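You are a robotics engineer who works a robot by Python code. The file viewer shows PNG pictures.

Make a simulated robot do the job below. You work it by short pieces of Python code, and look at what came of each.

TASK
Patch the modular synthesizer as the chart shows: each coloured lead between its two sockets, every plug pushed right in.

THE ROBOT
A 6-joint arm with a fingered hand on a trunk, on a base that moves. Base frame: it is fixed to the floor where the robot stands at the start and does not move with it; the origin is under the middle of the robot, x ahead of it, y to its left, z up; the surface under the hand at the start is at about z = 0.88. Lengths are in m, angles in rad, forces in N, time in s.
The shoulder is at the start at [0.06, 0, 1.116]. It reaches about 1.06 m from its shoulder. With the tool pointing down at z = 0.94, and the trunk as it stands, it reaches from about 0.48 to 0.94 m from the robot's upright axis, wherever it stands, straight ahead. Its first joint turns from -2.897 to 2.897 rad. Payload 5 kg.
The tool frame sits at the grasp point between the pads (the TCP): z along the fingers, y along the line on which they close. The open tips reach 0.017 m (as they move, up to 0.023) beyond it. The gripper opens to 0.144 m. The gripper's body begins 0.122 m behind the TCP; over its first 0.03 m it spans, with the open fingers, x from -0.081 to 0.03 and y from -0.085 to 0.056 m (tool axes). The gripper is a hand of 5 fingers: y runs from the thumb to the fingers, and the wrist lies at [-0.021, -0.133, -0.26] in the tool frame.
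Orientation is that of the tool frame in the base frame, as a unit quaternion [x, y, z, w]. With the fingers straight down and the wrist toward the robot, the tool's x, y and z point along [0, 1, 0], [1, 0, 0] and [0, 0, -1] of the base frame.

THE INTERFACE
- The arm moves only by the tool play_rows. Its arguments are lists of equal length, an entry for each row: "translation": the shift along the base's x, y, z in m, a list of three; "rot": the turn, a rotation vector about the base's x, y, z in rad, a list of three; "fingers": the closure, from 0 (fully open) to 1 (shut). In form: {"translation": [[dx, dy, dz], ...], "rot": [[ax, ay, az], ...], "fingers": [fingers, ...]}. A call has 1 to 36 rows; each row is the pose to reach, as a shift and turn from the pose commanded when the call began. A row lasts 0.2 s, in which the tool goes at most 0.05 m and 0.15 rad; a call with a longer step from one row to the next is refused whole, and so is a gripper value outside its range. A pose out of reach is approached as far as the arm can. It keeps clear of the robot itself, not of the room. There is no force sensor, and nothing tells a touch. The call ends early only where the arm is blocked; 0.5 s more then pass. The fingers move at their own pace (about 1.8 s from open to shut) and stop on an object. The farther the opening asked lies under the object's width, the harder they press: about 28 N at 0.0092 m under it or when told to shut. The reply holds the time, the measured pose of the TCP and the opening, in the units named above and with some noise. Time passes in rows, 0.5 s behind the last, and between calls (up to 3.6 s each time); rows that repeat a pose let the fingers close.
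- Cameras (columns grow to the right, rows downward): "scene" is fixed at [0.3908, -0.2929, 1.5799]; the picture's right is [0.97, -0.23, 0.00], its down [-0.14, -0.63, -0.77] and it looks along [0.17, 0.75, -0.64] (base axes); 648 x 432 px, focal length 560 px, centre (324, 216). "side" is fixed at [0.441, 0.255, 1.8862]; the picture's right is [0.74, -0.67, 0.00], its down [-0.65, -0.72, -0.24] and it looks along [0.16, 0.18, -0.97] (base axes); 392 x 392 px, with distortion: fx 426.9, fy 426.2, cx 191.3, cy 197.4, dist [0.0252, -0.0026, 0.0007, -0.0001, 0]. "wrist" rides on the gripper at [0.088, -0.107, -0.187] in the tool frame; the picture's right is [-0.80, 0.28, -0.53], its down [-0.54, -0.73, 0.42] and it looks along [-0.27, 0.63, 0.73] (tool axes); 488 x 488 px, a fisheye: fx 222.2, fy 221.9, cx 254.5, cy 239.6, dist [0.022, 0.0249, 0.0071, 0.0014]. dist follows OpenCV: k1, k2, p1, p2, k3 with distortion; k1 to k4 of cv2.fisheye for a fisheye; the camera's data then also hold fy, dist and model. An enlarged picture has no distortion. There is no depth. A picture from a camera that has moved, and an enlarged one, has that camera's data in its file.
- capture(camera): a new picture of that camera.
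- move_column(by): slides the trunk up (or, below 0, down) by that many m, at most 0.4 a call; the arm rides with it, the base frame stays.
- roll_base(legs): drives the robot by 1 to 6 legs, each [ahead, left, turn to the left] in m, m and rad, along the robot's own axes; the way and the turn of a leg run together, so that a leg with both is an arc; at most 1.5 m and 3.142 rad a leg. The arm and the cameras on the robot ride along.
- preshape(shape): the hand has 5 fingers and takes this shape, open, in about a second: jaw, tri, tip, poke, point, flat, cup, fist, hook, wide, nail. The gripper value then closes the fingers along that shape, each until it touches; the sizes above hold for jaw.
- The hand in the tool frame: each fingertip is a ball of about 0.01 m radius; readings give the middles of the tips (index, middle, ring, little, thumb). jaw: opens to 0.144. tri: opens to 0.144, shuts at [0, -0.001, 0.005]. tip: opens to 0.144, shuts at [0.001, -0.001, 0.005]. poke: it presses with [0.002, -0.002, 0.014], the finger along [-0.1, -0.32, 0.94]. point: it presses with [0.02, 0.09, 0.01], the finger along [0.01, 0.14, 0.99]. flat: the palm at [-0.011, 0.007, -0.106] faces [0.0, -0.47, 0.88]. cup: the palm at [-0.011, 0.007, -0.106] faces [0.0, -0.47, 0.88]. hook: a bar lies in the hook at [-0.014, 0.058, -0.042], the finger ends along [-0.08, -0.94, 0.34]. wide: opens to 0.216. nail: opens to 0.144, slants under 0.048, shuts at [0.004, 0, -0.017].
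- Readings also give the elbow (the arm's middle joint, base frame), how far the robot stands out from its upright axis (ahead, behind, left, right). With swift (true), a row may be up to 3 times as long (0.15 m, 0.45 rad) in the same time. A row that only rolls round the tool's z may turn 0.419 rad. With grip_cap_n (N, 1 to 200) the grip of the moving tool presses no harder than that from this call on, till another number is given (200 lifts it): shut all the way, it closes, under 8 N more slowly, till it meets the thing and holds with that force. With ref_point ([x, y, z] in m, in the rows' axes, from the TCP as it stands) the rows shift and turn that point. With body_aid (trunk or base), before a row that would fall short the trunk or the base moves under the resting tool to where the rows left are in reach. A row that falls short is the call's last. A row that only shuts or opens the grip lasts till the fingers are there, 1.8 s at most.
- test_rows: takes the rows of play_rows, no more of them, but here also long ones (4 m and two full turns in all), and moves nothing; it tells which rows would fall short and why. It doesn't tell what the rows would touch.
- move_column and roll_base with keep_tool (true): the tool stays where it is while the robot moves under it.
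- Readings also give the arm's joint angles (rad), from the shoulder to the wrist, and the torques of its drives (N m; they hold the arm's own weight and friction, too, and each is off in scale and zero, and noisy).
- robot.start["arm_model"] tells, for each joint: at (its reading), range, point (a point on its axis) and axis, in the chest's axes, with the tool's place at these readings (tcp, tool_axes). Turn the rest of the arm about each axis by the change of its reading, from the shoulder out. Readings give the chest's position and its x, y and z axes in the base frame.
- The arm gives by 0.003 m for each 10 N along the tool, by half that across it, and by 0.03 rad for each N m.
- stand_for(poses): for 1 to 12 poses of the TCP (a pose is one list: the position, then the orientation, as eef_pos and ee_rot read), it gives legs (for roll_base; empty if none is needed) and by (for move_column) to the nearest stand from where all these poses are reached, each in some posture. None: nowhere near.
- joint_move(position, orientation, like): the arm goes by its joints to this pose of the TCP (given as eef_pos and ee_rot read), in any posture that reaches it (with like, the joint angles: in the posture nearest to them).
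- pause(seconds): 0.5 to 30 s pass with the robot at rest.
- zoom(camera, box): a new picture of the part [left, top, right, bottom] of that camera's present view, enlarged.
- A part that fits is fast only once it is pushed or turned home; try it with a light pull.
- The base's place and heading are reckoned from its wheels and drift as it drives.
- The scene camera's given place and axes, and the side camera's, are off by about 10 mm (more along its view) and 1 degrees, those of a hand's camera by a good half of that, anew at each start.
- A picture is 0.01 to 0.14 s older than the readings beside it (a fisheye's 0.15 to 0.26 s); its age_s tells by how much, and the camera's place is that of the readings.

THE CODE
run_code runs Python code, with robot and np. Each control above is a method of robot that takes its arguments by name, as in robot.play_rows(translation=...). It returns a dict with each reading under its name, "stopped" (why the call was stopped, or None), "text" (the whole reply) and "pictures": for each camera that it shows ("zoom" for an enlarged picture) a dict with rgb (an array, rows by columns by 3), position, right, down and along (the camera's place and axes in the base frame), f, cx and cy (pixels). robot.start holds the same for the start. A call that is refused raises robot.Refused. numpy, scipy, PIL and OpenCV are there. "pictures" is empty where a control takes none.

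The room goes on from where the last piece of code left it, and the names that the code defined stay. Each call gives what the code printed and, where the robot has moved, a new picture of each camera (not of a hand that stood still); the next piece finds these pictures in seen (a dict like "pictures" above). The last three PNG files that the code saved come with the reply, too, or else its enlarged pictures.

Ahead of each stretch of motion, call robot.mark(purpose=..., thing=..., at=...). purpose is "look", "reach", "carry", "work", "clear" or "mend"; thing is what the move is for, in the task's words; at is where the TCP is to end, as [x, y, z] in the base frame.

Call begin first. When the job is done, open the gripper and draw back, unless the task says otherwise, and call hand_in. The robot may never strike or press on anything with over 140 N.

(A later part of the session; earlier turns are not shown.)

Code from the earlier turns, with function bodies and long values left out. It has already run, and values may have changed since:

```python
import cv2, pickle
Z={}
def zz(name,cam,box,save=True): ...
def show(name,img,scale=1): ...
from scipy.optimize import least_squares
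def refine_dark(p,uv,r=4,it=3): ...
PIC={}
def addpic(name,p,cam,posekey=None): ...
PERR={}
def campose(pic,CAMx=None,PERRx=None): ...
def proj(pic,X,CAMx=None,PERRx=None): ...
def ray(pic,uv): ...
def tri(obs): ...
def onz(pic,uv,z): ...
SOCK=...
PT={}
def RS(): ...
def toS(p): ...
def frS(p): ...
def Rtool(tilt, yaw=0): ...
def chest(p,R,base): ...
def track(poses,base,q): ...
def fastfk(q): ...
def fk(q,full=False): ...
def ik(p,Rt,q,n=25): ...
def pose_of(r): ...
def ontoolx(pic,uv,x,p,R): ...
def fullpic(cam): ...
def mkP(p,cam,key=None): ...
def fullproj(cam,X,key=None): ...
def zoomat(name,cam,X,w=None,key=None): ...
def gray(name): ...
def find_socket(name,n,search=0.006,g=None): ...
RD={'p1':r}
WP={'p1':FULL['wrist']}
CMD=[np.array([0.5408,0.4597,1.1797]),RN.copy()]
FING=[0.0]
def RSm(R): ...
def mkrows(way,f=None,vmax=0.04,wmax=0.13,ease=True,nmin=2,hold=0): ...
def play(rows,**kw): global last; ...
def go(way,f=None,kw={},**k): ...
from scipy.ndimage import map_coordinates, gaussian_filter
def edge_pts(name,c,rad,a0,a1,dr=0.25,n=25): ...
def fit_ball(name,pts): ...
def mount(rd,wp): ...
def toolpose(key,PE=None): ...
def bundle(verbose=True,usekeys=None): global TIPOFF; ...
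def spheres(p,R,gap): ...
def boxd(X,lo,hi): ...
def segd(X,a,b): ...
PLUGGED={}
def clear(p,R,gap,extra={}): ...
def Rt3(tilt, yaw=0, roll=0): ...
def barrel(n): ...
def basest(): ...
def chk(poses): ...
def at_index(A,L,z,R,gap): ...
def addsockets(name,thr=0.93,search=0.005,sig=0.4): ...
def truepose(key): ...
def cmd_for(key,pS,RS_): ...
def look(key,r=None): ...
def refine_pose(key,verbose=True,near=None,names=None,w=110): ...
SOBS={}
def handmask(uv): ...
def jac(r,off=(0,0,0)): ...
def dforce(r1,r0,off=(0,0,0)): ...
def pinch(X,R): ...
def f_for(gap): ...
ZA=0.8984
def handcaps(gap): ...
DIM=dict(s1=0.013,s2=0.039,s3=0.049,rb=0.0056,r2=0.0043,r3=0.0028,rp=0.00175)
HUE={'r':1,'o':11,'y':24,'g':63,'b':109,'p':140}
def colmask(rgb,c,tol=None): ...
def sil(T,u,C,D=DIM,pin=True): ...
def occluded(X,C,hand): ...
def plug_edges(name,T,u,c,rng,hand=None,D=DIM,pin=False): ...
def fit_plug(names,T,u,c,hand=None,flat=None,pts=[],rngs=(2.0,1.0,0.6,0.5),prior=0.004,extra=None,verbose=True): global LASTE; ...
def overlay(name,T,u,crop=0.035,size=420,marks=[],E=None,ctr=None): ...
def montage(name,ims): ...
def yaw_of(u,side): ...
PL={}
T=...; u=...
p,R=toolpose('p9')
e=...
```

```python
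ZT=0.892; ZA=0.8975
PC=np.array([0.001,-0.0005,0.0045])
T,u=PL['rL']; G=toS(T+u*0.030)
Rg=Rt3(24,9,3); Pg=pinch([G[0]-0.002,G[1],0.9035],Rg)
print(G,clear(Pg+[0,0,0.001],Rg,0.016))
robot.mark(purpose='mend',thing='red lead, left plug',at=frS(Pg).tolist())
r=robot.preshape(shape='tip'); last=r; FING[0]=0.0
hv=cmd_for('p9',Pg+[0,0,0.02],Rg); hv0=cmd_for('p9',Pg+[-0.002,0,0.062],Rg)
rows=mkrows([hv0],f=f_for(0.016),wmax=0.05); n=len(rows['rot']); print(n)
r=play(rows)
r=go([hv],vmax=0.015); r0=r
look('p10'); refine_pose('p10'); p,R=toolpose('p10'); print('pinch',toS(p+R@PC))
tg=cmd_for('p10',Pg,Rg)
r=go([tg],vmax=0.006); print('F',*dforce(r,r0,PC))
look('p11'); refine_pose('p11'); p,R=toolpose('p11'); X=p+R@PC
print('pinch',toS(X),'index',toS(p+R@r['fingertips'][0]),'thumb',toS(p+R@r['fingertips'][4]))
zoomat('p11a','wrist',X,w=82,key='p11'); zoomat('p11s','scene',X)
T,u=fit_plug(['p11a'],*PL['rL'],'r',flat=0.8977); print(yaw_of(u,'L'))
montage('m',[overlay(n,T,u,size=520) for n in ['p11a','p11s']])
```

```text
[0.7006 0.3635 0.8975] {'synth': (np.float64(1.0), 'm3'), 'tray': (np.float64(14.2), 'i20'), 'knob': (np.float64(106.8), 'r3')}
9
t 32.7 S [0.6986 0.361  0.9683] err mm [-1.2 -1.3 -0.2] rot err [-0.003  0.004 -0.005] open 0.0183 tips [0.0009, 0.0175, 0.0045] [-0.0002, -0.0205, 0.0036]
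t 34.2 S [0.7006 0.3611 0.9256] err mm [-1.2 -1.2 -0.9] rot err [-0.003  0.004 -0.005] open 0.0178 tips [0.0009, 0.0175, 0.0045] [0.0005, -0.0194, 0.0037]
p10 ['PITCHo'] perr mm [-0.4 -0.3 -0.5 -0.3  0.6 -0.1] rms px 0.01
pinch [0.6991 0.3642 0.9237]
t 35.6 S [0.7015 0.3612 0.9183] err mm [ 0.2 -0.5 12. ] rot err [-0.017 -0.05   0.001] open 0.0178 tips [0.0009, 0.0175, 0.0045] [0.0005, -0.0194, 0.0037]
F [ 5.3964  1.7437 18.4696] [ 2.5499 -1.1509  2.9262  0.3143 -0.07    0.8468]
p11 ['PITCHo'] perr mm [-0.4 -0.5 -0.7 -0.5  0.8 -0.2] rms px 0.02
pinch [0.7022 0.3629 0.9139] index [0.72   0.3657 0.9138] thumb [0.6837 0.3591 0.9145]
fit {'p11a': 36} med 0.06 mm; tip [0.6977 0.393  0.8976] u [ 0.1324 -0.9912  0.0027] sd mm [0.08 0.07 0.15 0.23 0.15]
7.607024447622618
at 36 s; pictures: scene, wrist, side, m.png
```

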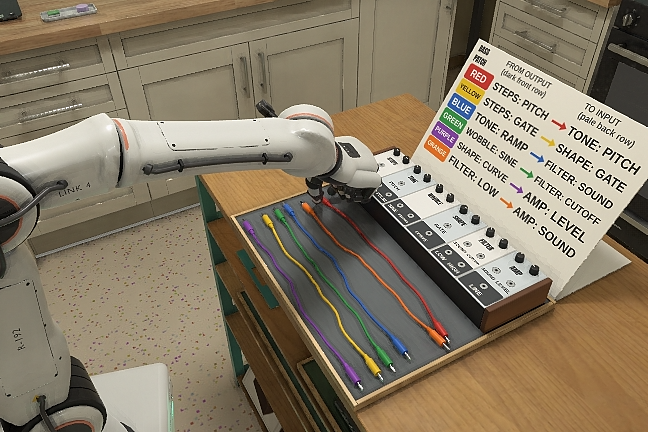

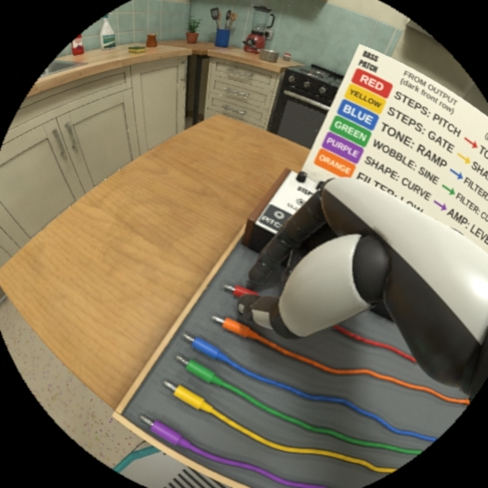

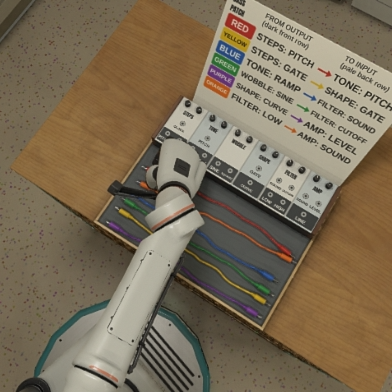

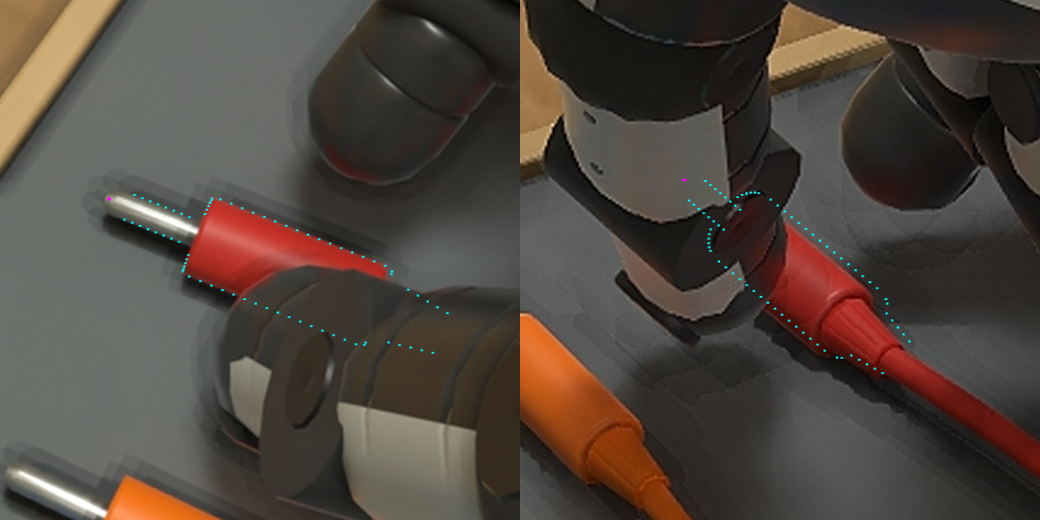

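```python
zoomat('p11t','scene',frS([0.755,0.32,0.945])); zoomat('p11d','side',frS([0.755,0.32,0.95]),w=66)
montage('m',[cv2.resize(Z['p11t']['rgb'],(810,540),interpolation=cv2.INTER_CUBIC),cv2.resize(Z['p11d']['rgb'],(540,540),interpolation=cv2.INTER_CUBIC)])
H=handcaps(0.018)
for n in ['i1','i2','i3','m2','m3','r2','r3','l2','l3']:
    for j in (0,1):
        F,res=dforce(r,r0,H[n][j]); print(n,j,toS(p+R@H[n][j]),np.round(F,1),np.round(np.linalg.norm(res/np.array([0.4,0.5,0.4,0.12,0.12,0.08])),1))
```

```text
i1 0 [0.7201 0.3662 0.9135] [ 4.8  2.4 18.2] 13.6
i1 1 [0.7368 0.3636 0.9283] [ 4.6  3.6 18.1] 11.5
i2 0 [0.7368 0.3636 0.9283] [ 4.6  3.6 18.1] 11.5
i2 1 [0.7485 0.3555 0.9649] [ 5.   5.4 18.4] 8.9
i3 0 [0.7485 0.3555 0.9649] [ 5.   5.4 18.4] 8.9
i3 1 [0.7431 0.3398 1.0127] [ 6.9  7.2 19.2] 6.7
m2 0 [0.7142 0.3333 0.9534] [ 6.6  5.4 19.3] 8.8
m2 1 [0.7472 0.3423 0.9462] [ 5.   5.7 18.5] 7.9
m3 0 [0.7472 0.3423 0.9462] [ 5.   5.7 18.5] 7.9
m3 1 [0.7484 0.3202 0.9988] [ 6.3  7.3 19.1] 8.1
r2 0 [0.713  0.3064 0.9555] [ 7.   7.3 19.9] 6.2
r2 1 [0.7461 0.3148 0.9458] [ 4.8  6.9 19. ] 7.9
r3 0 [0.7461 0.3148 0.9458] [ 4.8  6.9 19. ] 7.9
r3 1 [0.7504 0.2954 0.996 ] [ 4.5  7.2 19.2] 12.7
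l2 0 [0.7085 0.2844 0.9565] [ 6.6  8.5 20.4] 7.4
l2 1 [0.7369 0.2903 0.9483] [ 4.3  7.8 19.6] 9.9
l3 0 [0.7369 0.2903 0.9483] [ 4.3  7.8 19.6] 9.9
l3 1 [0.7498 0.2678 0.9988] [ 1.   6.7 19.4] 18.2
at 36 s; pictures: m.png
```

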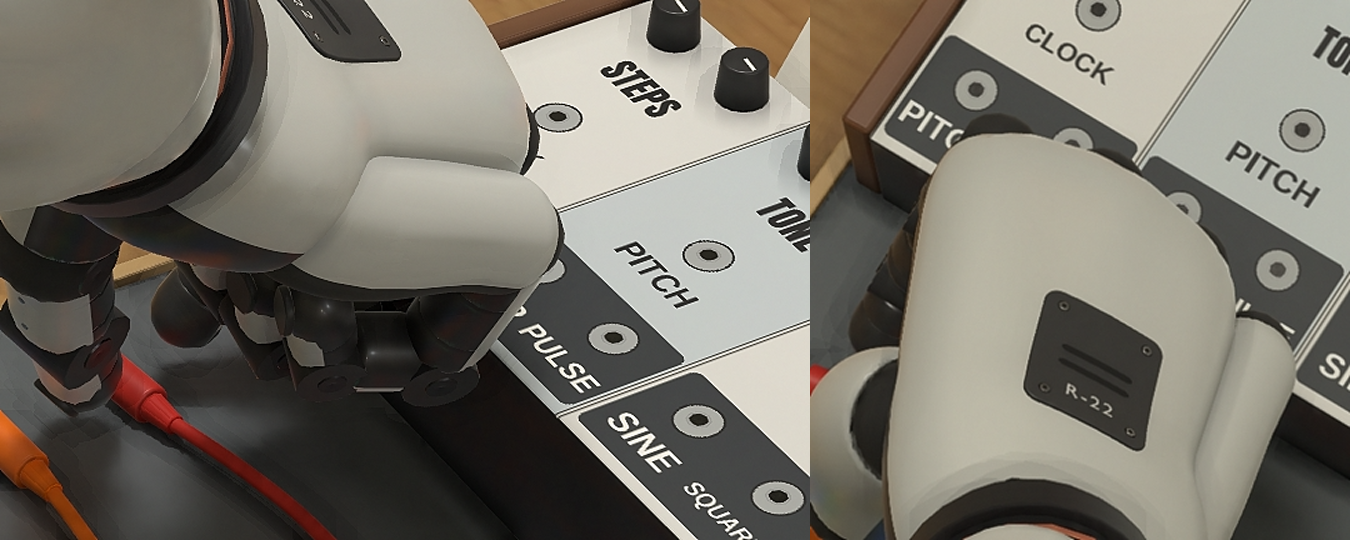

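```python
print(r['fingertips'])
for x in (-0.060,-0.064,-0.068):
    print(x,'PIP',ontoolx('p11t',np.array((443,386))/1.25,x,p,R),'DIP',ontoolx('p11t',np.array((331,381))/1.25,x+0.002,p,R))
# triangulate the little finger's joints in the tool frame over several poses of the hand
def tooltri(obs):
    A=np.zeros((3,3));b=np.zeros(3)
    for pic,uv,key in obs:
        t,d=ray(pic,uv); p_,R_=toolpose(key); t=R_.T@(t-p_); d=R_.T@d; M=np.eye(3)-np.outer(d,d); A+=M;b+=M@t
    return np.linalg.solve(A,b)
print('little PIP',tooltri([('p11t',np.array((443,386))/1.25,'p11'),('p9s',np.array((842,354))/1.6,'p9'),('p1s',np.array((688,206))/1.6,'p1')]))
print('little DIP',tooltri([('p11t',np.array((331,381))/1.25,'p11'),('p9s',np.array((683,349))/1.6,'p9'),('p1s',np.array((544,182))/1.6,'p1')]))
print('mid PIP from p4a/p3a disc',[ontoolx('p4a',np.array((730,403))/2,x,*toolpose('p4')) for x in (-0.001,-0.003,-0.005)])
print('mid DIP',[ontoolx('p4a',np.array((661,676))/2,x,*toolpose('p4')) for x in (-0.001,-0.003,-0.005)])
```

```text
[[0.0009, 0.0175, 0.0045], [-0.0127, -0.0056, -0.0672], [-0.036, -0.0103, -0.0779], [-0.0512, -0.011, -0.0881], [0.0005, -0.0194, 0.0037]]
-0.06 PIP [-0.06    0.0432 -0.0271] DIP [-0.058  -0.0045 -0.0617]
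-0.064 PIP [-0.064   0.0357 -0.0383] DIP [-0.062  -0.0113 -0.0723]
-0.068 PIP [-0.068   0.0281 -0.0495] DIP [-0.066  -0.0182 -0.083 ]
little PIP [-0.0726  0.0197 -0.0616]
little DIP [-0.0591 -0.0059 -0.0635]
mid PIP from p4a/p3a disc [array([-0.001 ,  0.0406, -0.0481]), array([-0.003 ,  0.0439, -0.0452]), array([-0.005 ,  0.0471, -0.0422])]
mid DIP [array([-0.001 ,  0.0033, -0.0468]), array([-0.003 ,  0.0057, -0.0438]), array([-0.005 ,  0.008 , -0.0409])]
at 36 s; pictures: none, as the robot has not moved
```

```python
_hc=handcaps
def handcaps(gap):
    C=_hc(gap)
    for n,P_ in [('m',(-0.013,0.0448,-0.044)),('r',(-0.038,0.039,-0.053)),('l',(-0.061,0.026,-0.057))]:
        C[n+'2']=(C[n+'2'][0],np.array(P_),0.011,0.012); C[n+'3']=(np.array(P_),C[n+'3'][1],0.012,0.013)
    return C
print('now',clear(*truepose('p11'),0.018))
for tilt,yaw in [(35,-6),(40,-6),(40,-10),(40,-3)]:
    Rg=Rt3(tilt,yaw,3); print(tilt,yaw,clear(pinch([0.6995,0.3645,0.905],Rg),Rg,0.016),clear(pinch([0.693,0.3645,0.905],Rg),Rg,0.012)['synth'])
Rg=Rt3(38,-8,3); Pg=pinch([0.6995,0.3655,0.9035],Rg)
robot.mark(purpose='mend',thing='red lead, left plug',at=frS(Pg).tolist())
Ru=Rt3(26,6,3)
r=go([cmd_for('p10',pinch([0.697,0.364,0.919],Ru),Ru),cmd_for('p10',Pg+[0,0,0.016],Rg)],vmax=0.008,wmax=0.06); r0=r
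look('p12'); refine_pose('p12'); p,R=toolpose('p12'); print('pinch',toS(p+R@PC),clear(*truepose('p12'),0.018))
r=go([cmd_for('p12',Pg,Rg)],vmax=0.005); print('F',*dforce(r,r0,PC))
look('p13'); refine_pose('p13'); p,R=toolpose('p13'); X=p+R@PC
print('pinch',toS(X),'index',toS(p+R@r['fingertips'][0]),'thumb',toS(p+R@r['fingertips'][4]),clear(*truepose('p13'),0.018))
zoomat('p13a','wrist',X,w=82,key='p13'); zoomat('p13d','side',X,w=66)
T,u=fit_plug(['p13a','p13d'],*PL['rL'],'r'); print(yaw_of(u,'L'))
montage('m',[overlay(n,T,u,size=520) for n in ['p13a','p13d']])
```

```text
now {'synth': (np.float64(-0.6), 'r2'), 'tray': (np.float64(25.5), 'i20'), 'knob': (np.float64(102.6), 'm2')}
35 -6 {'synth': (np.float64(5.0), 'm2'), 'tray': (np.float64(13.5), 'i20'), 'knob': (np.float64(112.1), 'i2')} (np.float64(11.5), 'm2')
40 -6 {'synth': (np.float64(5.0), 'i2'), 'tray': (np.float64(6.9), 'l2'), 'knob': (np.float64(113.0), 'i2')} (np.float64(11.9), 'm2')
40 -10 {'synth': (np.float64(7.5), 'i2'), 'tray': (np.float64(6.9), 'l2'), 'knob': (np.float64(115.8), 'i2')} (np.float64(15.1), 'i2')
40 -3 {'synth': (np.float64(3.0), 'm2'), 'tray': (np.float64(6.9), 'l2'), 'knob': (np.float64(111.1), 'i2')} (np.float64(9.5), 'm2')
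t 37.8 S [0.6987 0.3615 0.9225] err mm [-2.5 -1.1  1. ] rot err [-0.    -0.002  0.001] open 0.0146 tips [0.0005, 0.0181, 0.0055] [0.0005, -0.0194, 0.0037]
p12 ['PITCHo', 'GATEo', 'CLOCK', 'SGATE', 'FSOUND', 'CUTOFF', 'HIGH'] perr mm [ 0.   0.4  0.7 -7.8 -1.3  3.8] rms px 0.07
pinch [0.6988 0.365  0.9191] {'synth': (np.float64(7.6), 'm2'), 'tray': (np.float64(24.4), 'l2'), 'knob': (np.float64(114.7), 'i2')}
t 39.1 S [0.7022 0.3617 0.9094] err mm [ 0.2 -1.4  3.5] rot err [ 0.001 -0.003 -0.002] open 0.0149 tips [0.0015, 0.0155, 0.0062] [0.0005, -0.0194, 0.0037]
F [3.385  2.3542 5.5583] [ 0.164  -0.3439  0.6425  0.1257 -0.0428  0.0413]
p13 ['PITCHo', 'GATEo', 'CLOCK', 'SGATE', 'FSOUND', 'CUTOFF', 'LOW', 'HIGH'] perr mm [-1.3  0.4  2.  -3.9  0.5 -0.7] rms px 0.1
pinch [0.6991 0.365  0.9074] index [0.7151 0.3641 0.9056] thumb [0.6804 0.3669 0.9087] {'synth': (np.float64(6.8), 'i2'), 'tray': (np.float64(11.9), 'l2'), 'knob': (np.float64(114.0), 'i2')}
fit {'p13a': 43, 'p13d': 56} med 0.1 mm; tip [0.6961 0.3932 0.898 ] u [ 0.1375 -0.9905  0.0051] sd mm [0.07 0.08 0.22 0.28 0.22]
7.901985115788972
at 39 s; pictures: scene, wrist, side, m.png
```

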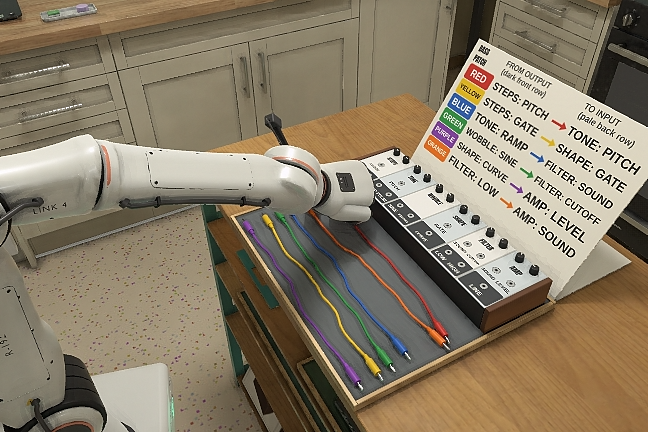

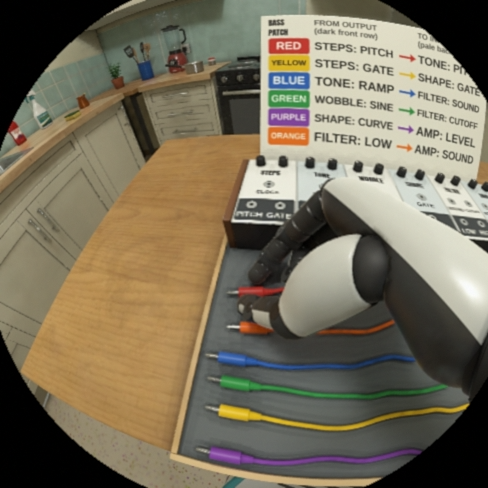

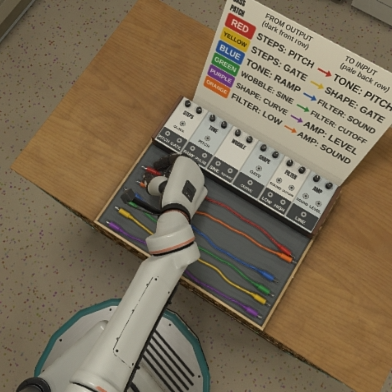

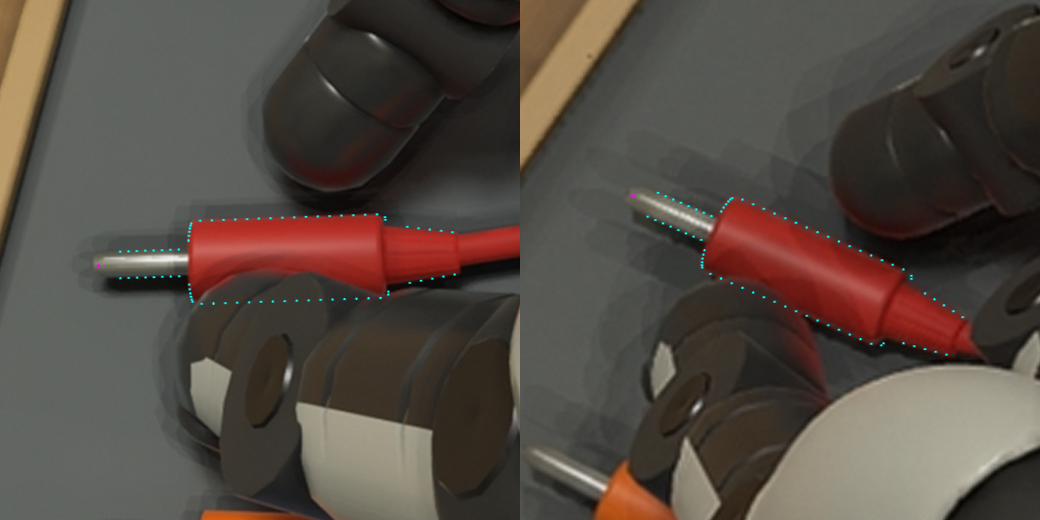

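```python
robot.mark(purpose='work',thing='red lead, left plug: slide it square on the tray',at=CMD[0].tolist())
r=play(dict(translation=[[0,0,0]]*2,rot=[[0,0,0]]*2,fingers=[1.0]*2),grip_cap_n=4); print('F',*dforce(r,r0,PC))
look('p14'); refine_pose('p14'); p,R=toolpose('p14'); X=p+R@PC
print('pinch',toS(X),'index',toS(p+R@r['fingertips'][0]),'thumb',toS(p+R@r['fingertips'][4]))
zoomat('p14a','wrist',X,w=82,key='p14'); zoomat('p14d','side',X,w=66)
def handS(key):
    p,R=toolpose(key); ft=RD[key]['fingertips']; S,rr,_=spheres(p,R,(ft[0][1]-ft[4][1]-0.0394)/0.87+0.0195); return S,rr
T,u=fit_plug(['p14a','p14d'],T,u,'r',hand=handS('p14')); print(yaw_of(u,'L'))
for fi in (0,4):
    v=p+R@r['fingertips'][fi]-T; s=v@u; print(fi,'s',round(s,4),'offset',toS(v-s*u))
montage('m',[overlay(n,T,u,size=520) for n in ['p14a','p14d']])
```

```text
t 40.4 S [0.7021 0.3613 0.9091] err mm [ 0.1 -1.7  3.2] rot err [-0.001 -0.004 -0.003] open 0.0025 tips [0.0022, 0.0105, 0.0061] [-0.0001, -0.0126, 0.0041]
F [4.5977 0.6579 4.4777] [0.1667 0.1191 0.0147 0.0052 0.0281 0.0439]
p14 ['PITCHo', 'GATEo', 'CLOCK', 'SGATE', 'FSOUND', 'CUTOFF', 'LOW', 'HIGH'] perr mm [-1.  -0.1  1.6 -1.5 -0.7 -1.5] rms px 0.06
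pinch [0.6996 0.3644 0.9069] index [0.7108 0.3648 0.9059] thumb [0.6875 0.3651 0.9072]
fit {'p14a': 24, 'p14d': 35} med 0.08 mm; tip [0.6972 0.3934 0.8984] u [ 0.1078 -0.994  -0.0156] sd mm [0.08 0.1  0.27 0.34 0.31]
6.191938618362398
0 s 0.0298 offset [0.0104 0.001  0.0079]
4 s 0.0269 offset [-0.0126 -0.0015  0.0092]
at 40 s; pictures: scene, wrist, side, m.png
```

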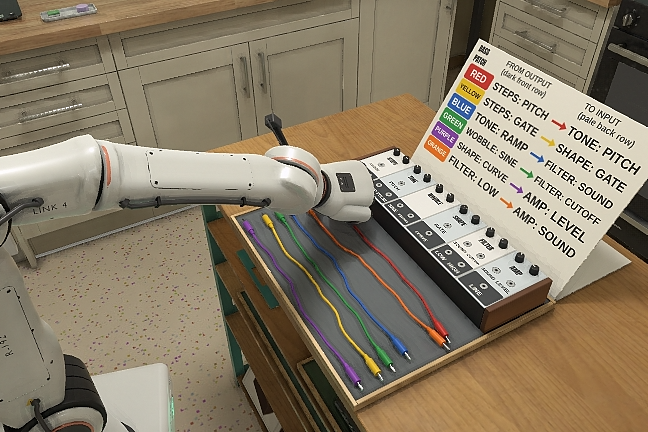

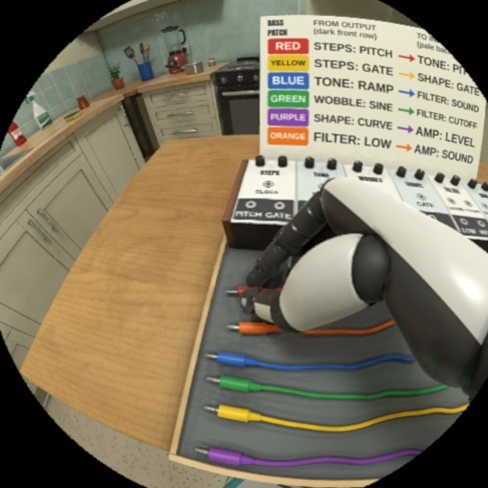

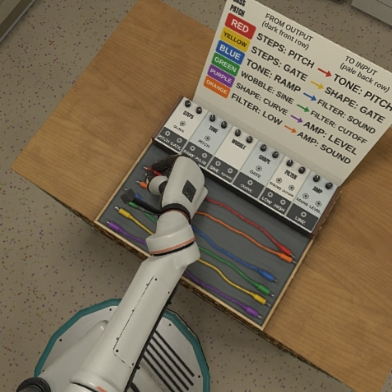

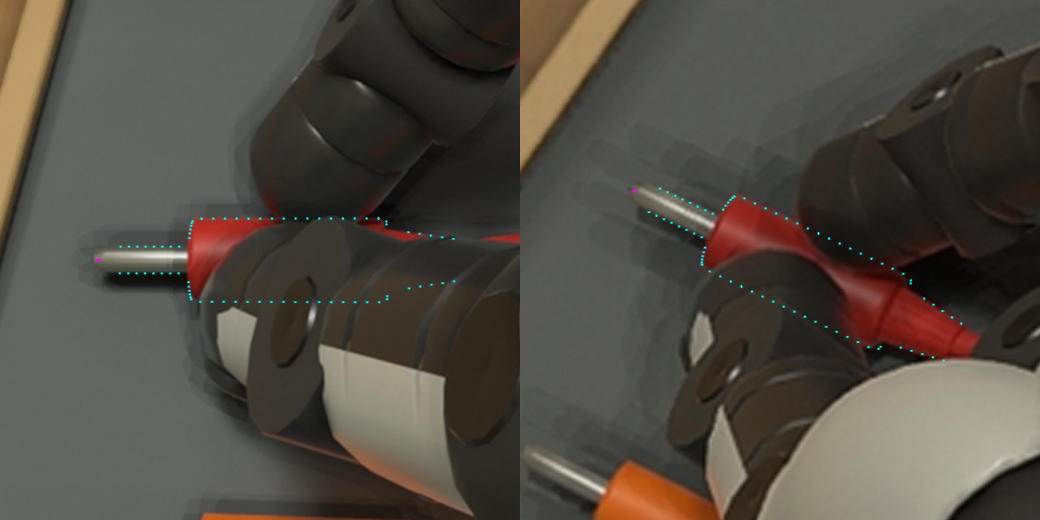

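```python
def ball_auto(name,key,fi,a0,a1):
    p,R=toolpose(key); X=p+R@RD[key]['fingertips'][fi]; Rc,C,P=campose(name); rad=(0.0093 if fi==0 else 0.0108)*P['f']/((X-C)@Rc)[2]
    c=proj(name,X)
    for it in range(2):
        pts=edge_pts(name,c,rad,a0,a1,0.2 if it==0 else 0.1)
        s=least_squares(lambda x:np.linalg.norm(pts-x,axis=1)-rad,c,loss='cauchy',f_scale=0.4); c=s.x
    return c,pts
ims=[]
for key in ['p6','p7','p13','p14']:
    p,R=toolpose(key); out=[]; im=cv2.resize(Z[key+'d']['rgb'],None,fx=2,fy=2,interpolation=cv2.INTER_CUBIC)
    for fi,a0,a1 in [(0,110,250),(4,200,300)]:
        c,pts=ball_auto(key+'d',key,fi,a0,a1); X=p+R@RD[key]['fingertips'][fi]; Y=onz(key+'d',c,X[2]); out.append(toS(Y))
        print(key,fi,'seen-read mm',np.round(toS(Y-X)*1000,1),'tool',R.T@(Y-p))
        for q in pts: cv2.circle(im,tuple(int(x) for x in q*2),1,(0,255,0),-1)
    d_=out[0]-out[1]; yv=toS(R[:,1]); print('   line yaw',round(np.degrees(np.arctan2(d_[1],d_[0])),1),'hand yaw',round(np.degrees(np.arctan2(yv[1],yv[0])),1),'dist',np.linalg.norm(d_))
    ims.append(im[250:530,250:530])
montage('m',ims)
```

```text
p6 0 seen-read mm [ 0.6 -0.6  0. ] tool [0.0011 0.0171 0.0056]
p6 4 seen-read mm [ 0.8 -0.2  0. ] tool [ 0.0003 -0.0173  0.0039]
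   line yaw 6.6 hand yaw 3.8 dist 0.03450860976998046
p7 0 seen-read mm [1.  0.3 0. ] tool [0.0019 0.0109 0.005 ]
p7 4 seen-read mm [ 2.8 -0.2  0. ] tool [ 0.0008 -0.0091  0.0044]
   line yaw 7.8 hand yaw 4.3 dist 0.020033264655246796
p13 0 seen-read mm [ 2.1 -0.7  0. ] tool [0.0013 0.0177 0.0059]
p13 4 seen-read mm [ 1.  -0.6  0. ] tool [ 0.0002 -0.0183  0.0034]
   line yaw -4.5 hand yaw -8.3 dist 0.036067108663878245
p14 0 seen-read mm [ 0.3 -0.5  0. ] tool [0.0019 0.0109 0.0058]
p14 4 seen-read mm [ 1.3 -0.5  0. ] tool [-0.0003 -0.0112  0.0038]
   line yaw -0.8 hand yaw -8.4 dist 0.022316118330262733
at 40 s; pictures: m.png
```

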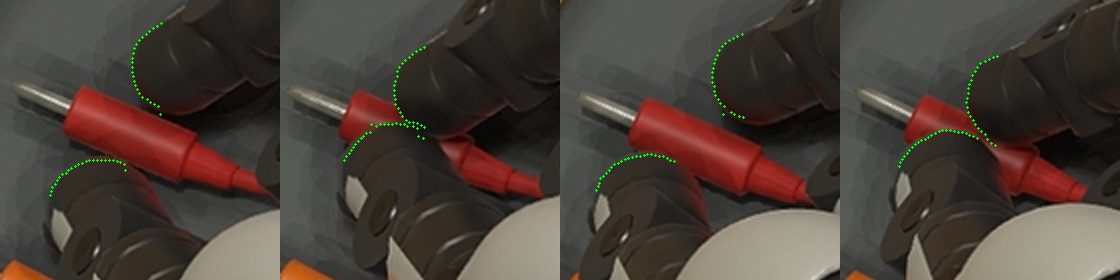

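```python
Rg=Rt3(38,-13,3); Pg=pinch([0.6925,0.3655,0.9050],Rg)
tg=cmd_for('p12',Pg,Rg)
robot.mark(purpose='work',thing='red lead, left plug: slide it square on the tray',at=tg[0].tolist())
r=go([tg],vmax=0.002,wmax=0.025); print('F',*dforce(r,r0,PC))
def snap(key,X=None,cams='ad',w=82):
    look(key); refine_pose(key); p,R=toolpose(key); X=p+R@PC if X is None else X; ft=RD[key]['fingertips']
    print('pinch',toS(p+R@PC),'index',toS(p+R@ft[0]),'thumb',toS(p+R@ft[4]))
    if 'a' in cams: zoomat(key+'a','wrist',X,w=w,key=key)
    if 'd' in cams: zoomat(key+'d','side',X,w=66)
    if 's' in cams: zoomat(key+'s','scene',X)
    return p,R
def offsets(key,T,u):
    p,R=toolpose(key); o=[]
    for fi in (0,4):
        v=p+R@RD[key]['fingertips'][fi]-T; s=v@u; o.append((s,v-s*u))
    ang=np.degrees(np.arccos(-(o[0][1]@o[1][1])/np.linalg.norm(o[0][1])/np.linalg.norm(o[1][1])))/2
    print('s',np.round([o[0][0],o[1][0]],4),'offs',toS(o[0][1]),toS(o[1][1]),'wedge angle',round(ang,1),'pin in tool',R.T@(T-p),R.T@-u)
p,R=snap('p15')
T,u=fit_plug(['p15a','p15d'],T+frS([-0.006,0,0]),u,'r',hand=handS('p15'),rngs=(3,2,1,0.5)); print(yaw_of(u,'L')); offsets('p15',T,u)
montage('m',[overlay(n,T,u,size=420) for n in ['p15a','p15d']])
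```

```text
t 41.9 S [0.6939 0.3621 0.9114] err mm [-0.7 -0.9  4. ] rot err [ 0.     0.001 -0.001] open 0.0017 tips [0.0014, 0.0091, 0.0045] [0.0001, -0.0105, 0.0028]
F [2.9527 0.7353 5.5359] [-0.2739 -0.0504 -0.1709 -0.1308 -0.012   0.0364]
p15 ['PITCHo', 'GATEo', 'CLOCK', 'TPITCH', 'SGATE', 'CURVE', 'FSOUND', 'CUTOFF', 'LOW', 'HIGH', 'LINE'] perr mm [-1.5  0.4  0.3 -0.5 -4.5  8.5] rms px 0.12
pinch [0.6944 0.3645 0.9088] index [0.7038 0.3626 0.9085] thumb [0.6843 0.3649 0.9101]
fit {'p15a': 16, 'p15d': 30} med 0.09 mm; tip [0.6915 0.3927 0.9037] u [ 0.1293 -0.9805 -0.1481] sd mm [0.09 0.13 0.39 0.22 0.22]
7.512941785002736
s [0.0304 0.0254] offs [ 0.0084 -0.0003  0.0093] [-0.0105 -0.0029  0.0101] wedge angle 46.1 pin in tool [ 0.0187 -0.0093  0.0255] [ 0.8083 -0.3502  0.4733]
at 42 s; pictures: scene, wrist, side, m.png
```

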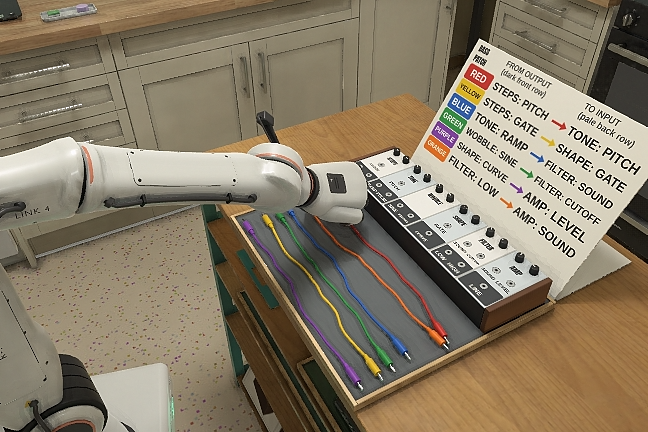

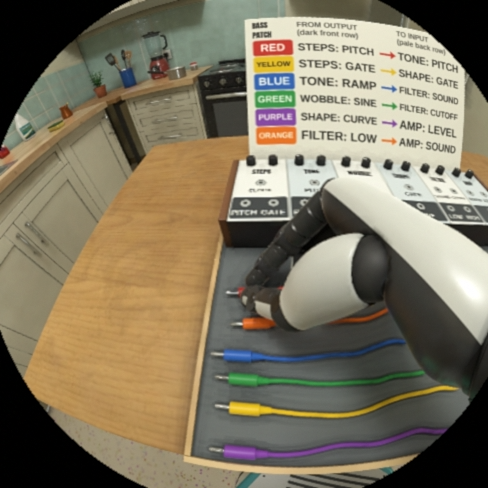

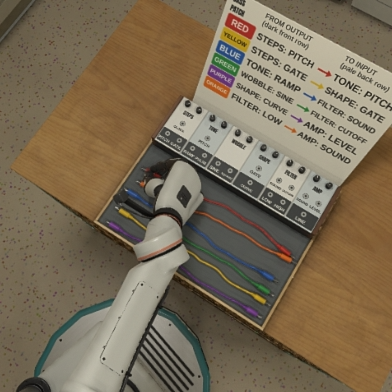

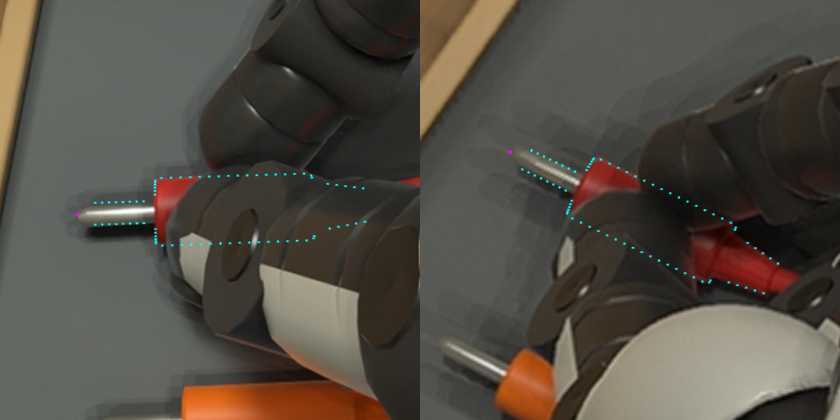

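```python
import inspect
def refine_pose(key,verbose=True,w=110,extra=None):
    obs=[]
    p=WP[key]; uv=fullproj('wrist',np.array([PT[n] for n in SOCK]),key)
    todo=[i for i in range(len(SOCK)) if np.hypot(uv[i,0]-p['cx'],uv[i,1]-p['cy'])<235 and not handmask(uv[i]) and SOCK[i] not in PLUGGED]
    k=0; done=set()
    todo.sort(key=lambda i:np.linalg.norm(PT[SOCK[i]]-p['position']))
    while todo and k<3:
        i=todo[0]; nm=f'{key}z{k}'; k+=1
        grp=[j for j in todo if np.abs(uv[j]-uv[i]).max()<w*0.7]
        zoomat(nm,'wrist',np.mean([PT[SOCK[j]] for j in grp],axis=0),w=w,key=key); g=gray(nm)
        for j in range(len(SOCK)):
            if SOCK[j] in done or SOCK[j] in PLUGGED: continue
            f=find_socket(nm,SOCK[j],0.008,g)
            if f and f[1]>0.92: obs.append((nm,SOCK[j],f[0],0.4)); done.add(SOCK[j])
        todo=[j for j in todo if j not in grp and SOCK[j] not in done]
    SOBS[key]=obs
    if not obs: print('no sockets'); return obs
    def res(x):
        r=[(proj(o[0],PT[o[1]],None,{key:x})-o[2])/0.2 for o in obs]
        return np.r_[np.concatenate(r),x/np.array([.001]*3+[.003]*3)]
    s=least_squares(res,np.zeros(6),x_scale=0.001,loss='soft_l1',f_scale=3); PERR[key]=s.x
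    if verbose: print(key,len(obs),'sockets; perr',np.round(s.x*1000,1),'rms px',round(0.2*np.sqrt((s.fun[:-6]**2).mean()),2))
    return obs
Rg=Rt3(45,2,3); Pg=pinch([0.6955,0.364,0.902],Rg); print(clear(Pg+[0,0,.003],Rg,0.014))
robot.mark(purpose='mend',thing='red lead, left plug',at=frS(Pg).tolist())
Ru=Rt3(40,-8,3)
r=go([cmd_for('p12',pinch([0.695,0.3645,0.913],Ru),Ru),cmd_for('p12',Pg+[0,0,0.012],Rg)],f=f_for(0.015),vmax=0.006,wmax=0.05); r0=r
p,R=snap('p16')
T,u=fit_plug(['p16a','p16d'],frS([0.6915,0.3927,ZA]),frS([0.13,-0.99,0]),'r',hand=handS('p16'),rngs=(3,2,1,0.5)); print(yaw_of(u,'L'),toS(T+u*0.03)); offsets('p16',T,u)
montage('m',[overlay(n,T,u,size=420) for n in ['p16a','p16d']])
```

```text
{'synth': (np.float64(3.5), 'm2'), 'tray': (np.float64(-0.7), 'l2'), 'knob': (np.float64(112.0), 'm3')}
t 43.9 S [0.6976 0.3595 0.9158] err mm [-0.9 -1.8 -0.1] rot err [-0.006 -0.002  0.004] open 0.0152 tips [0.0012, 0.0179, 0.0042] [0.0008, -0.0182, 0.0034]
p16 5 sockets; perr [-0.2 -0.3  1.2 -2.8 -2.2 -1.6] rms px 0.09
pinch [0.6956 0.3631 0.914 ] index [0.714  0.3637 0.9133] thumb [0.678  0.3616 0.9156]
fit {'p16a': 33, 'p16d': 57} med 0.07 mm; tip [0.6935 0.3932 0.8981] u [ 0.1426 -0.9898 -0.0006] sd mm [0.05 0.09 0.19 0.27 0.22]
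8.198820147633262 [0.6978 0.3635 0.8981]
s [0.0321 0.029 ] offs [0.0159 0.0023 0.0153] [-0.0196 -0.0028  0.0175] wedge angle 42.5 pin in tool [ 0.0112 -0.0008  0.037 ] [ 0.7027 -0.1103  0.7029]
at 44 s; pictures: scene, wrist, side, m.png
```

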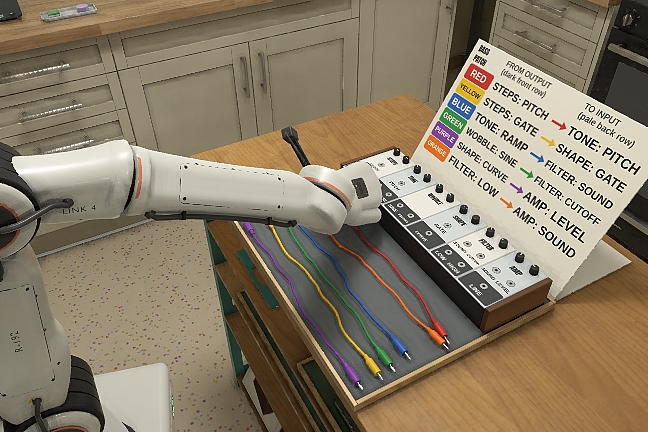

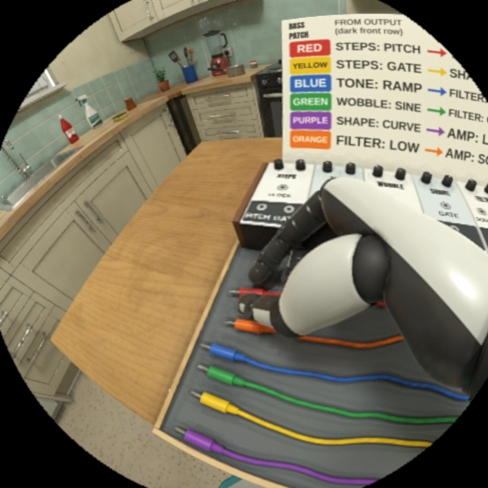

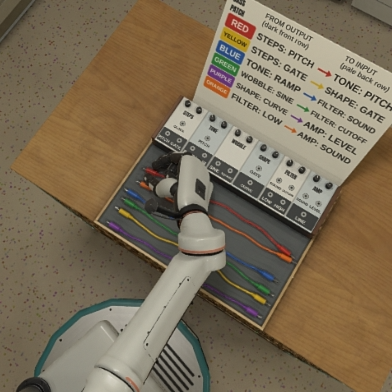

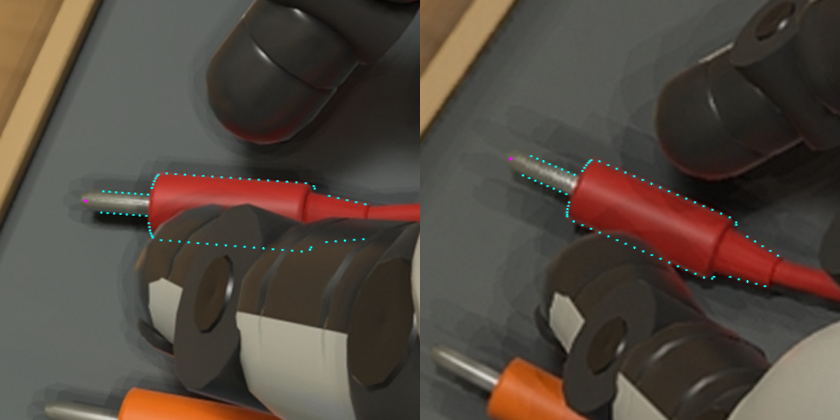

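```python
Rg=Rt3(43,3,2.5); Pg=pinch([0.6965,0.3635,0.902],Rg); print(clear(Pg+[0,0,.004],Rg,0.014))
robot.mark(purpose='reach',thing='red lead, left plug',at=frS(Pg).tolist())
r=go([cmd_for('p16',Pg,Rg)],vmax=0.005); print('F',*dforce(r,r0,PC))
p,R=snap('p17',cams='')
r=play(dict(translation=[[0,0,0]]*2,rot=[[0,0,0]]*2,fingers=[1.0]*2),grip_cap_n=3); print('F',*dforce(r,r0,PC))
p,R=snap('p18')
T1,u1=fit_plug(['p18a','p18d'],T,u,'r',hand=handS('p18'),flat=0.898); print(yaw_of(u1,'L')); offsets('p18',T1,u1)
robot.mark(purpose='carry',thing='red lead, left plug',at=(CMD[0]+[0,0,0.016]).tolist())
r=go([(CMD[0]+[0,0,0.016],CMD[1].copy())],vmax=0.005)
p,R=snap('p19')
montage('m',[overlay(n,T1,u1,size=330) for n in ['p18a','p18d','p19a','p19d']])
```

```text
{'synth': (np.float64(1.9), 'm2'), 'tray': (np.float64(3.5), 'l2'), 'knob': (np.float64(110.3), 'm3')}
t 45.2 S [0.6973 0.3597 0.9082] err mm [-2.2 -2.   4.1] rot err [ 0.007 -0.004 -0.011] open 0.0129 tips [0.0013, 0.016, 0.0062] [0.0008, -0.0188, 0.0047]
F [-1.0774  1.3709  7.2008] [-1.384  -1.395  -0.6083 -0.0623 -0.1828 -0.4093]
p17 5 sockets; perr [-1.7 -0.7  0.3 -1.1  0.5  1. ] rms px 0.07
pinch [0.6957 0.3634 0.9067] index [0.7121 0.3655 0.905 ] thumb [0.6774 0.3627 0.9072]
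t 46.1 S [0.698  0.3591 0.9091] err mm [-1.4 -2.7  5. ] rot err [ 0.001 -0.007 -0.013] open 0.0001 tips [0.0018, 0.0115, 0.0078] [0.0016, -0.0121, 0.0039]
F [ 0.3265 -0.6784  6.8907] [-0.4886 -0.8054  0.1909 -0.003  -0.1064 -0.0587]
p18 5 sockets; perr [-0.5 -0.7  1.4  2.4  1.8 -1.6] rms px 0.07
pinch [0.6966 0.3631 0.907 ] index [0.7084 0.3664 0.9047] thumb [0.685  0.3627 0.9083]
fit {'p18a': 20, 'p18d': 34} med 0.07 mm; tip [0.6921 0.392  0.9006] u [ 0.1371 -0.9895  0.0461] sd mm [0.09 0.15 0.42 0.47 0.49]
7.8883309138414335
s [0.0278 0.0284] offs [0.0124 0.0019 0.0028] [-0.011  -0.0012  0.0064] wedge angle 21.2 pin in tool [ 0.0175 -0.0036  0.0293] [ 0.6844 -0.098   0.7225]
t 47.7 S [0.6972 0.3605 0.9209] err mm [-2.3 -1.3  0.8] rot err [-0.003  0.002 -0.003] open 0.0001 tips [0.0022, 0.0067, 0.006] [0.0006, -0.0118, 0.0044]
p19 5 sockets; perr [-0.2 -0.2  0.  -2.6 -0.3 -0.5] rms px 0.07
pinch [0.6964 0.3636 0.9181] index [0.7035 0.3658 0.9175] thumb [0.6852 0.3627 0.9184]
at 48 s; pictures: scene, wrist, side, m.png
```

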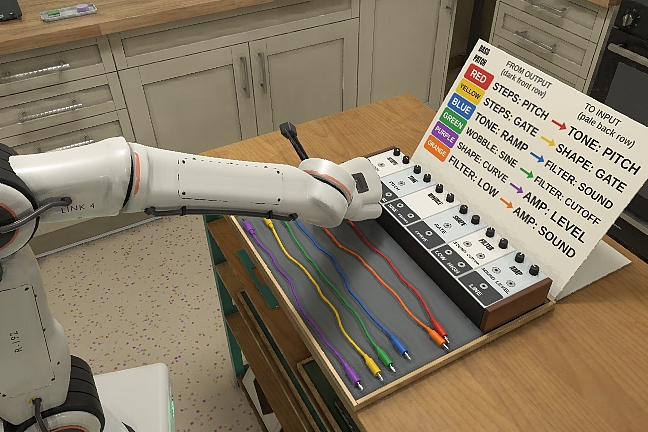

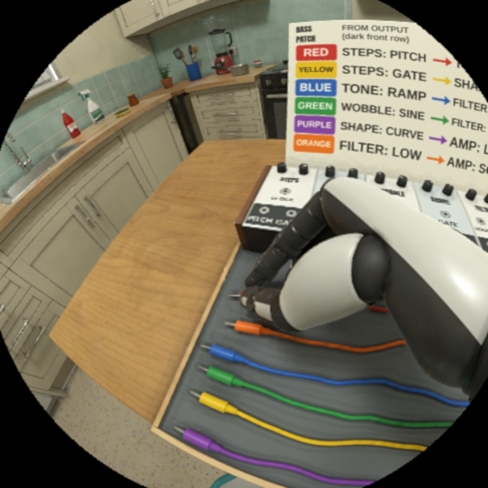

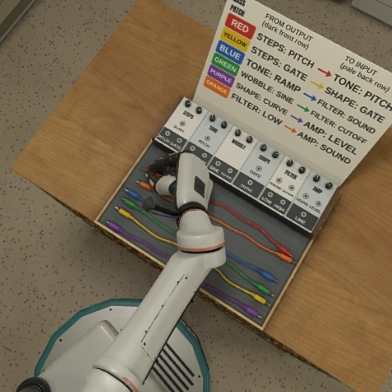

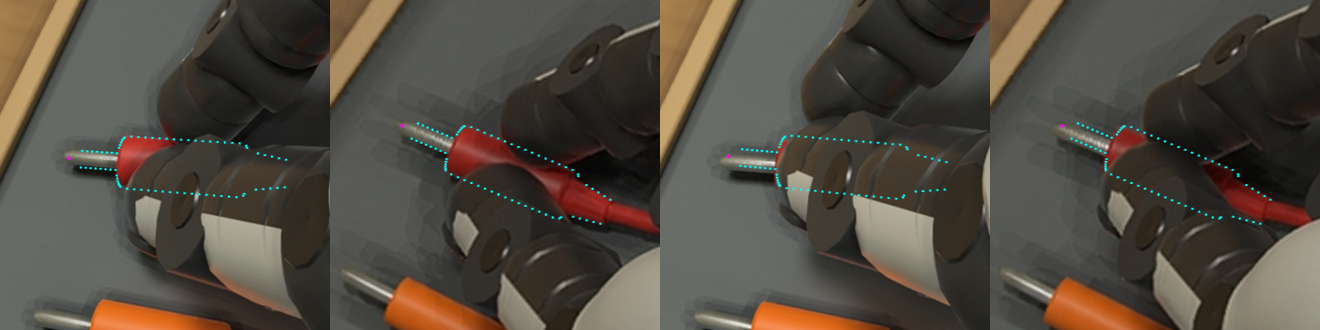

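```python
print('rim FL outer top',toS(tri([('b',np.array((38,285))/1.6),('s3',np.array((36,719))/2.4),('p2b',np.array((146,794))/2),('p1b',np.array((223,741))/2)])))
print('rim FL inner top',toS(tri([('b',np.array((66,289))/1.6),('s3',np.array((71,711))/2.4),('p2b',np.array((178,752))/2),('p1b',np.array((257,716))/2)])))
zoomat('rim1','scene',frS([0.53,-0.04,0.89]),w=80); zoomat('rim2','wrist',frS([0.53,0.41,0.89]),w=82,key='p19')
montage('m',[cv2.resize(Z['rim1']['rgb'],(810,540),interpolation=cv2.INTER_CUBIC),cv2.resize(Z['rim2']['rgb'],(540,540),interpolation=cv2.INTER_CUBIC)])
print('table far-left corner',toS(tri([('sc0',(190.5,157)),('sd0',(12,172))])))
```

```text
rim FL outer top [0.5237 0.4147 0.8955]
rim FL inner top [0.5299 0.4088 0.8957]
table far-left corner [0.5208 0.6545 0.8897]
at 48 s; pictures: m.png
```

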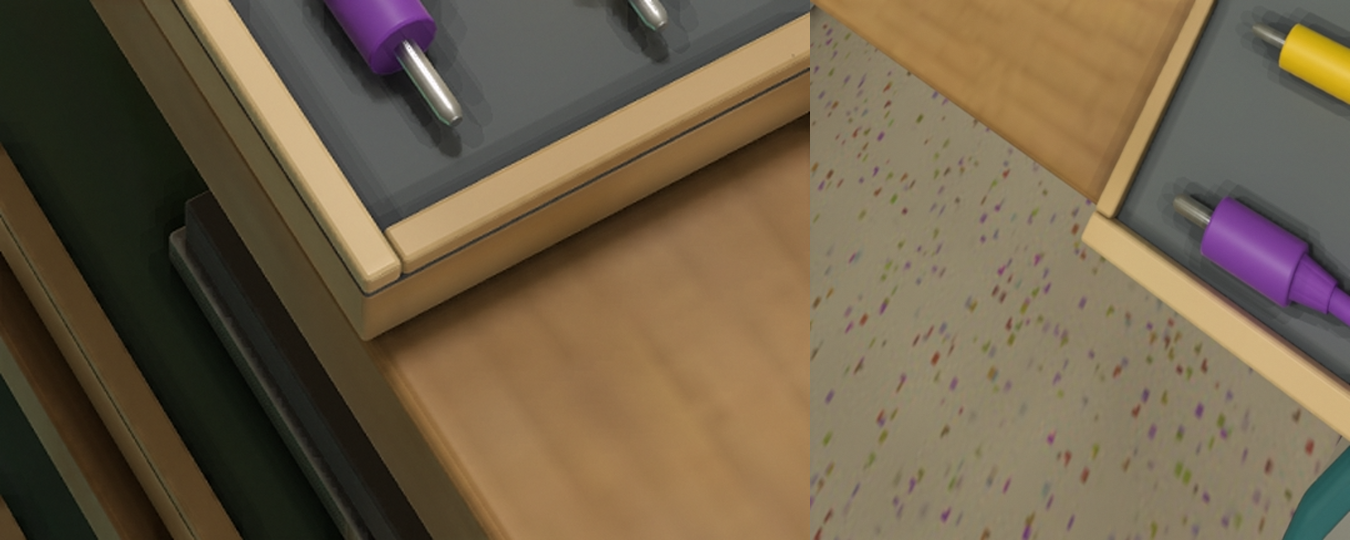

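```python
ZTAB=0.8805
Rg=Rt3(-59,10,0); G=toS(T+u*0.028); Pg=pinch([G[0]-0.0005,G[1],0.9025],Rg)
print(clear(Pg,Rg,0.016))
hvS=Pg+[0,0,0.016]
way=[(pinch([0.692,0.364,0.935],Rt3(35,3,2)),Rt3(35,3,2)),(pinch([0.692,0.365,0.945],Rt3(-10,7,0)),Rt3(-10,7,0)),(pinch([0.695,0.365,0.935],Rt3(-50,10,0)),Rt3(-50,10,0)),(hvS,Rg)]
for w in way: print(clear(*w,0.016))
chk(way+[(Pg,Rg)])
robot.mark(purpose='mend',thing='red lead, left plug',at=frS(Pg).tolist())
r=go([cmd_for('p19',*w) for w in way],f=f_for(0.016),vmax=0.02,wmax=0.12); r0=r
p,R=snap('p20',cams='ads')
T,u=fit_plug(['p20s','p20d'],T,u,'r',hand=handS('p20'),rngs=(3,2,1,0.5)); print(yaw_of(u,'L'),toS(T+u*0.028)); offsets('p20',T,u)
ft=RD['p20']['fingertips']
montage('m',[overlay(n,T,u,size=440,marks=[(p+R@ft[0],(0,255,0)),(p+R@ft[4],(0,255,0))],ctr=T+u*0.025+[0,0,0.01]) for n in ['p20a','p20d','p20s']])
```

```text
{'synth': (np.float64(11.6), 'm2'), 'tray': (np.float64(6.7), 'i20'), 'knob': (np.float64(122.4), 'm2')}
{'synth': (np.float64(15.3), 'r2'), 'tray': (np.float64(44.1), 'i20'), 'knob': (np.float64(116.2), 'm2')}
{'synth': (np.float64(27.0), 'i1'), 'tray': (np.float64(57.0), 'i20'), 'knob': (np.float64(124.9), 'm2')}
{'synth': (np.float64(21.1), 'i2'), 'tray': (np.float64(41.2), 'i20'), 'knob': (np.float64(124.8), 'm2')}
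{'synth': (np.float64(14.2), 'm2'), 'tray': (np.float64(22.7), 'i20'), 'knob': (np.float64(122.6), 'm2')}
[0.693 0.361 0.938] [-0.35 -0.05  1.97  0.6   0.78 -0.47] err 0.0 sv 0.081
[0.693 0.365 0.95 ] [-0.77  0.02  1.74 -0.75  1.02  0.26] err 0.0 sv 0.079
[0.695 0.368 0.939] [-1.05  0.26  1.66 -1.53  1.49  0.26] err 0.0 sv 0.106
[0.697 0.369 0.922] [-1.09  0.35  1.66 -1.68  1.59  0.25] err 0.0 sv 0.115
[0.697 0.369 0.906] [-1.09  0.36  1.68 -1.68  1.57  0.29] err 0.0 sv 0.117
t 51.5 S [0.6985 0.37   0.9213] err mm [-0.7 -0.8  0.2] rot err [-0.006  0.001 -0.   ] open 0.0177 tips [0.0008, 0.0164, 0.005] [-0.0003, -0.0192, 0.0037]
no sockets
pinch [0.6974 0.3668 0.9167] index [0.7142 0.3692 0.9164] thumb [0.6791 0.3635 0.9183]
fit {'p20s': 37, 'p20d': 41} med 0.06 mm; tip [0.6912 0.3934 0.8984] u [ 0.1845 -0.9828 -0.012 ] sd mm [0.06 0.08 0.12 0.2  0.14]
10.63139164583333 [0.6964 0.3659 0.8981]
s [0.0278 0.027 ] offs [0.0178 0.0031 0.0184] [-0.0171 -0.0035  0.0202] wedge angle 47.3 pin in tool [ 0.0308 -0.0018 -0.0095] [ 0.5066 -0.008  -0.8621]
at 52 s; pictures: scene, wrist, side, m.png
```

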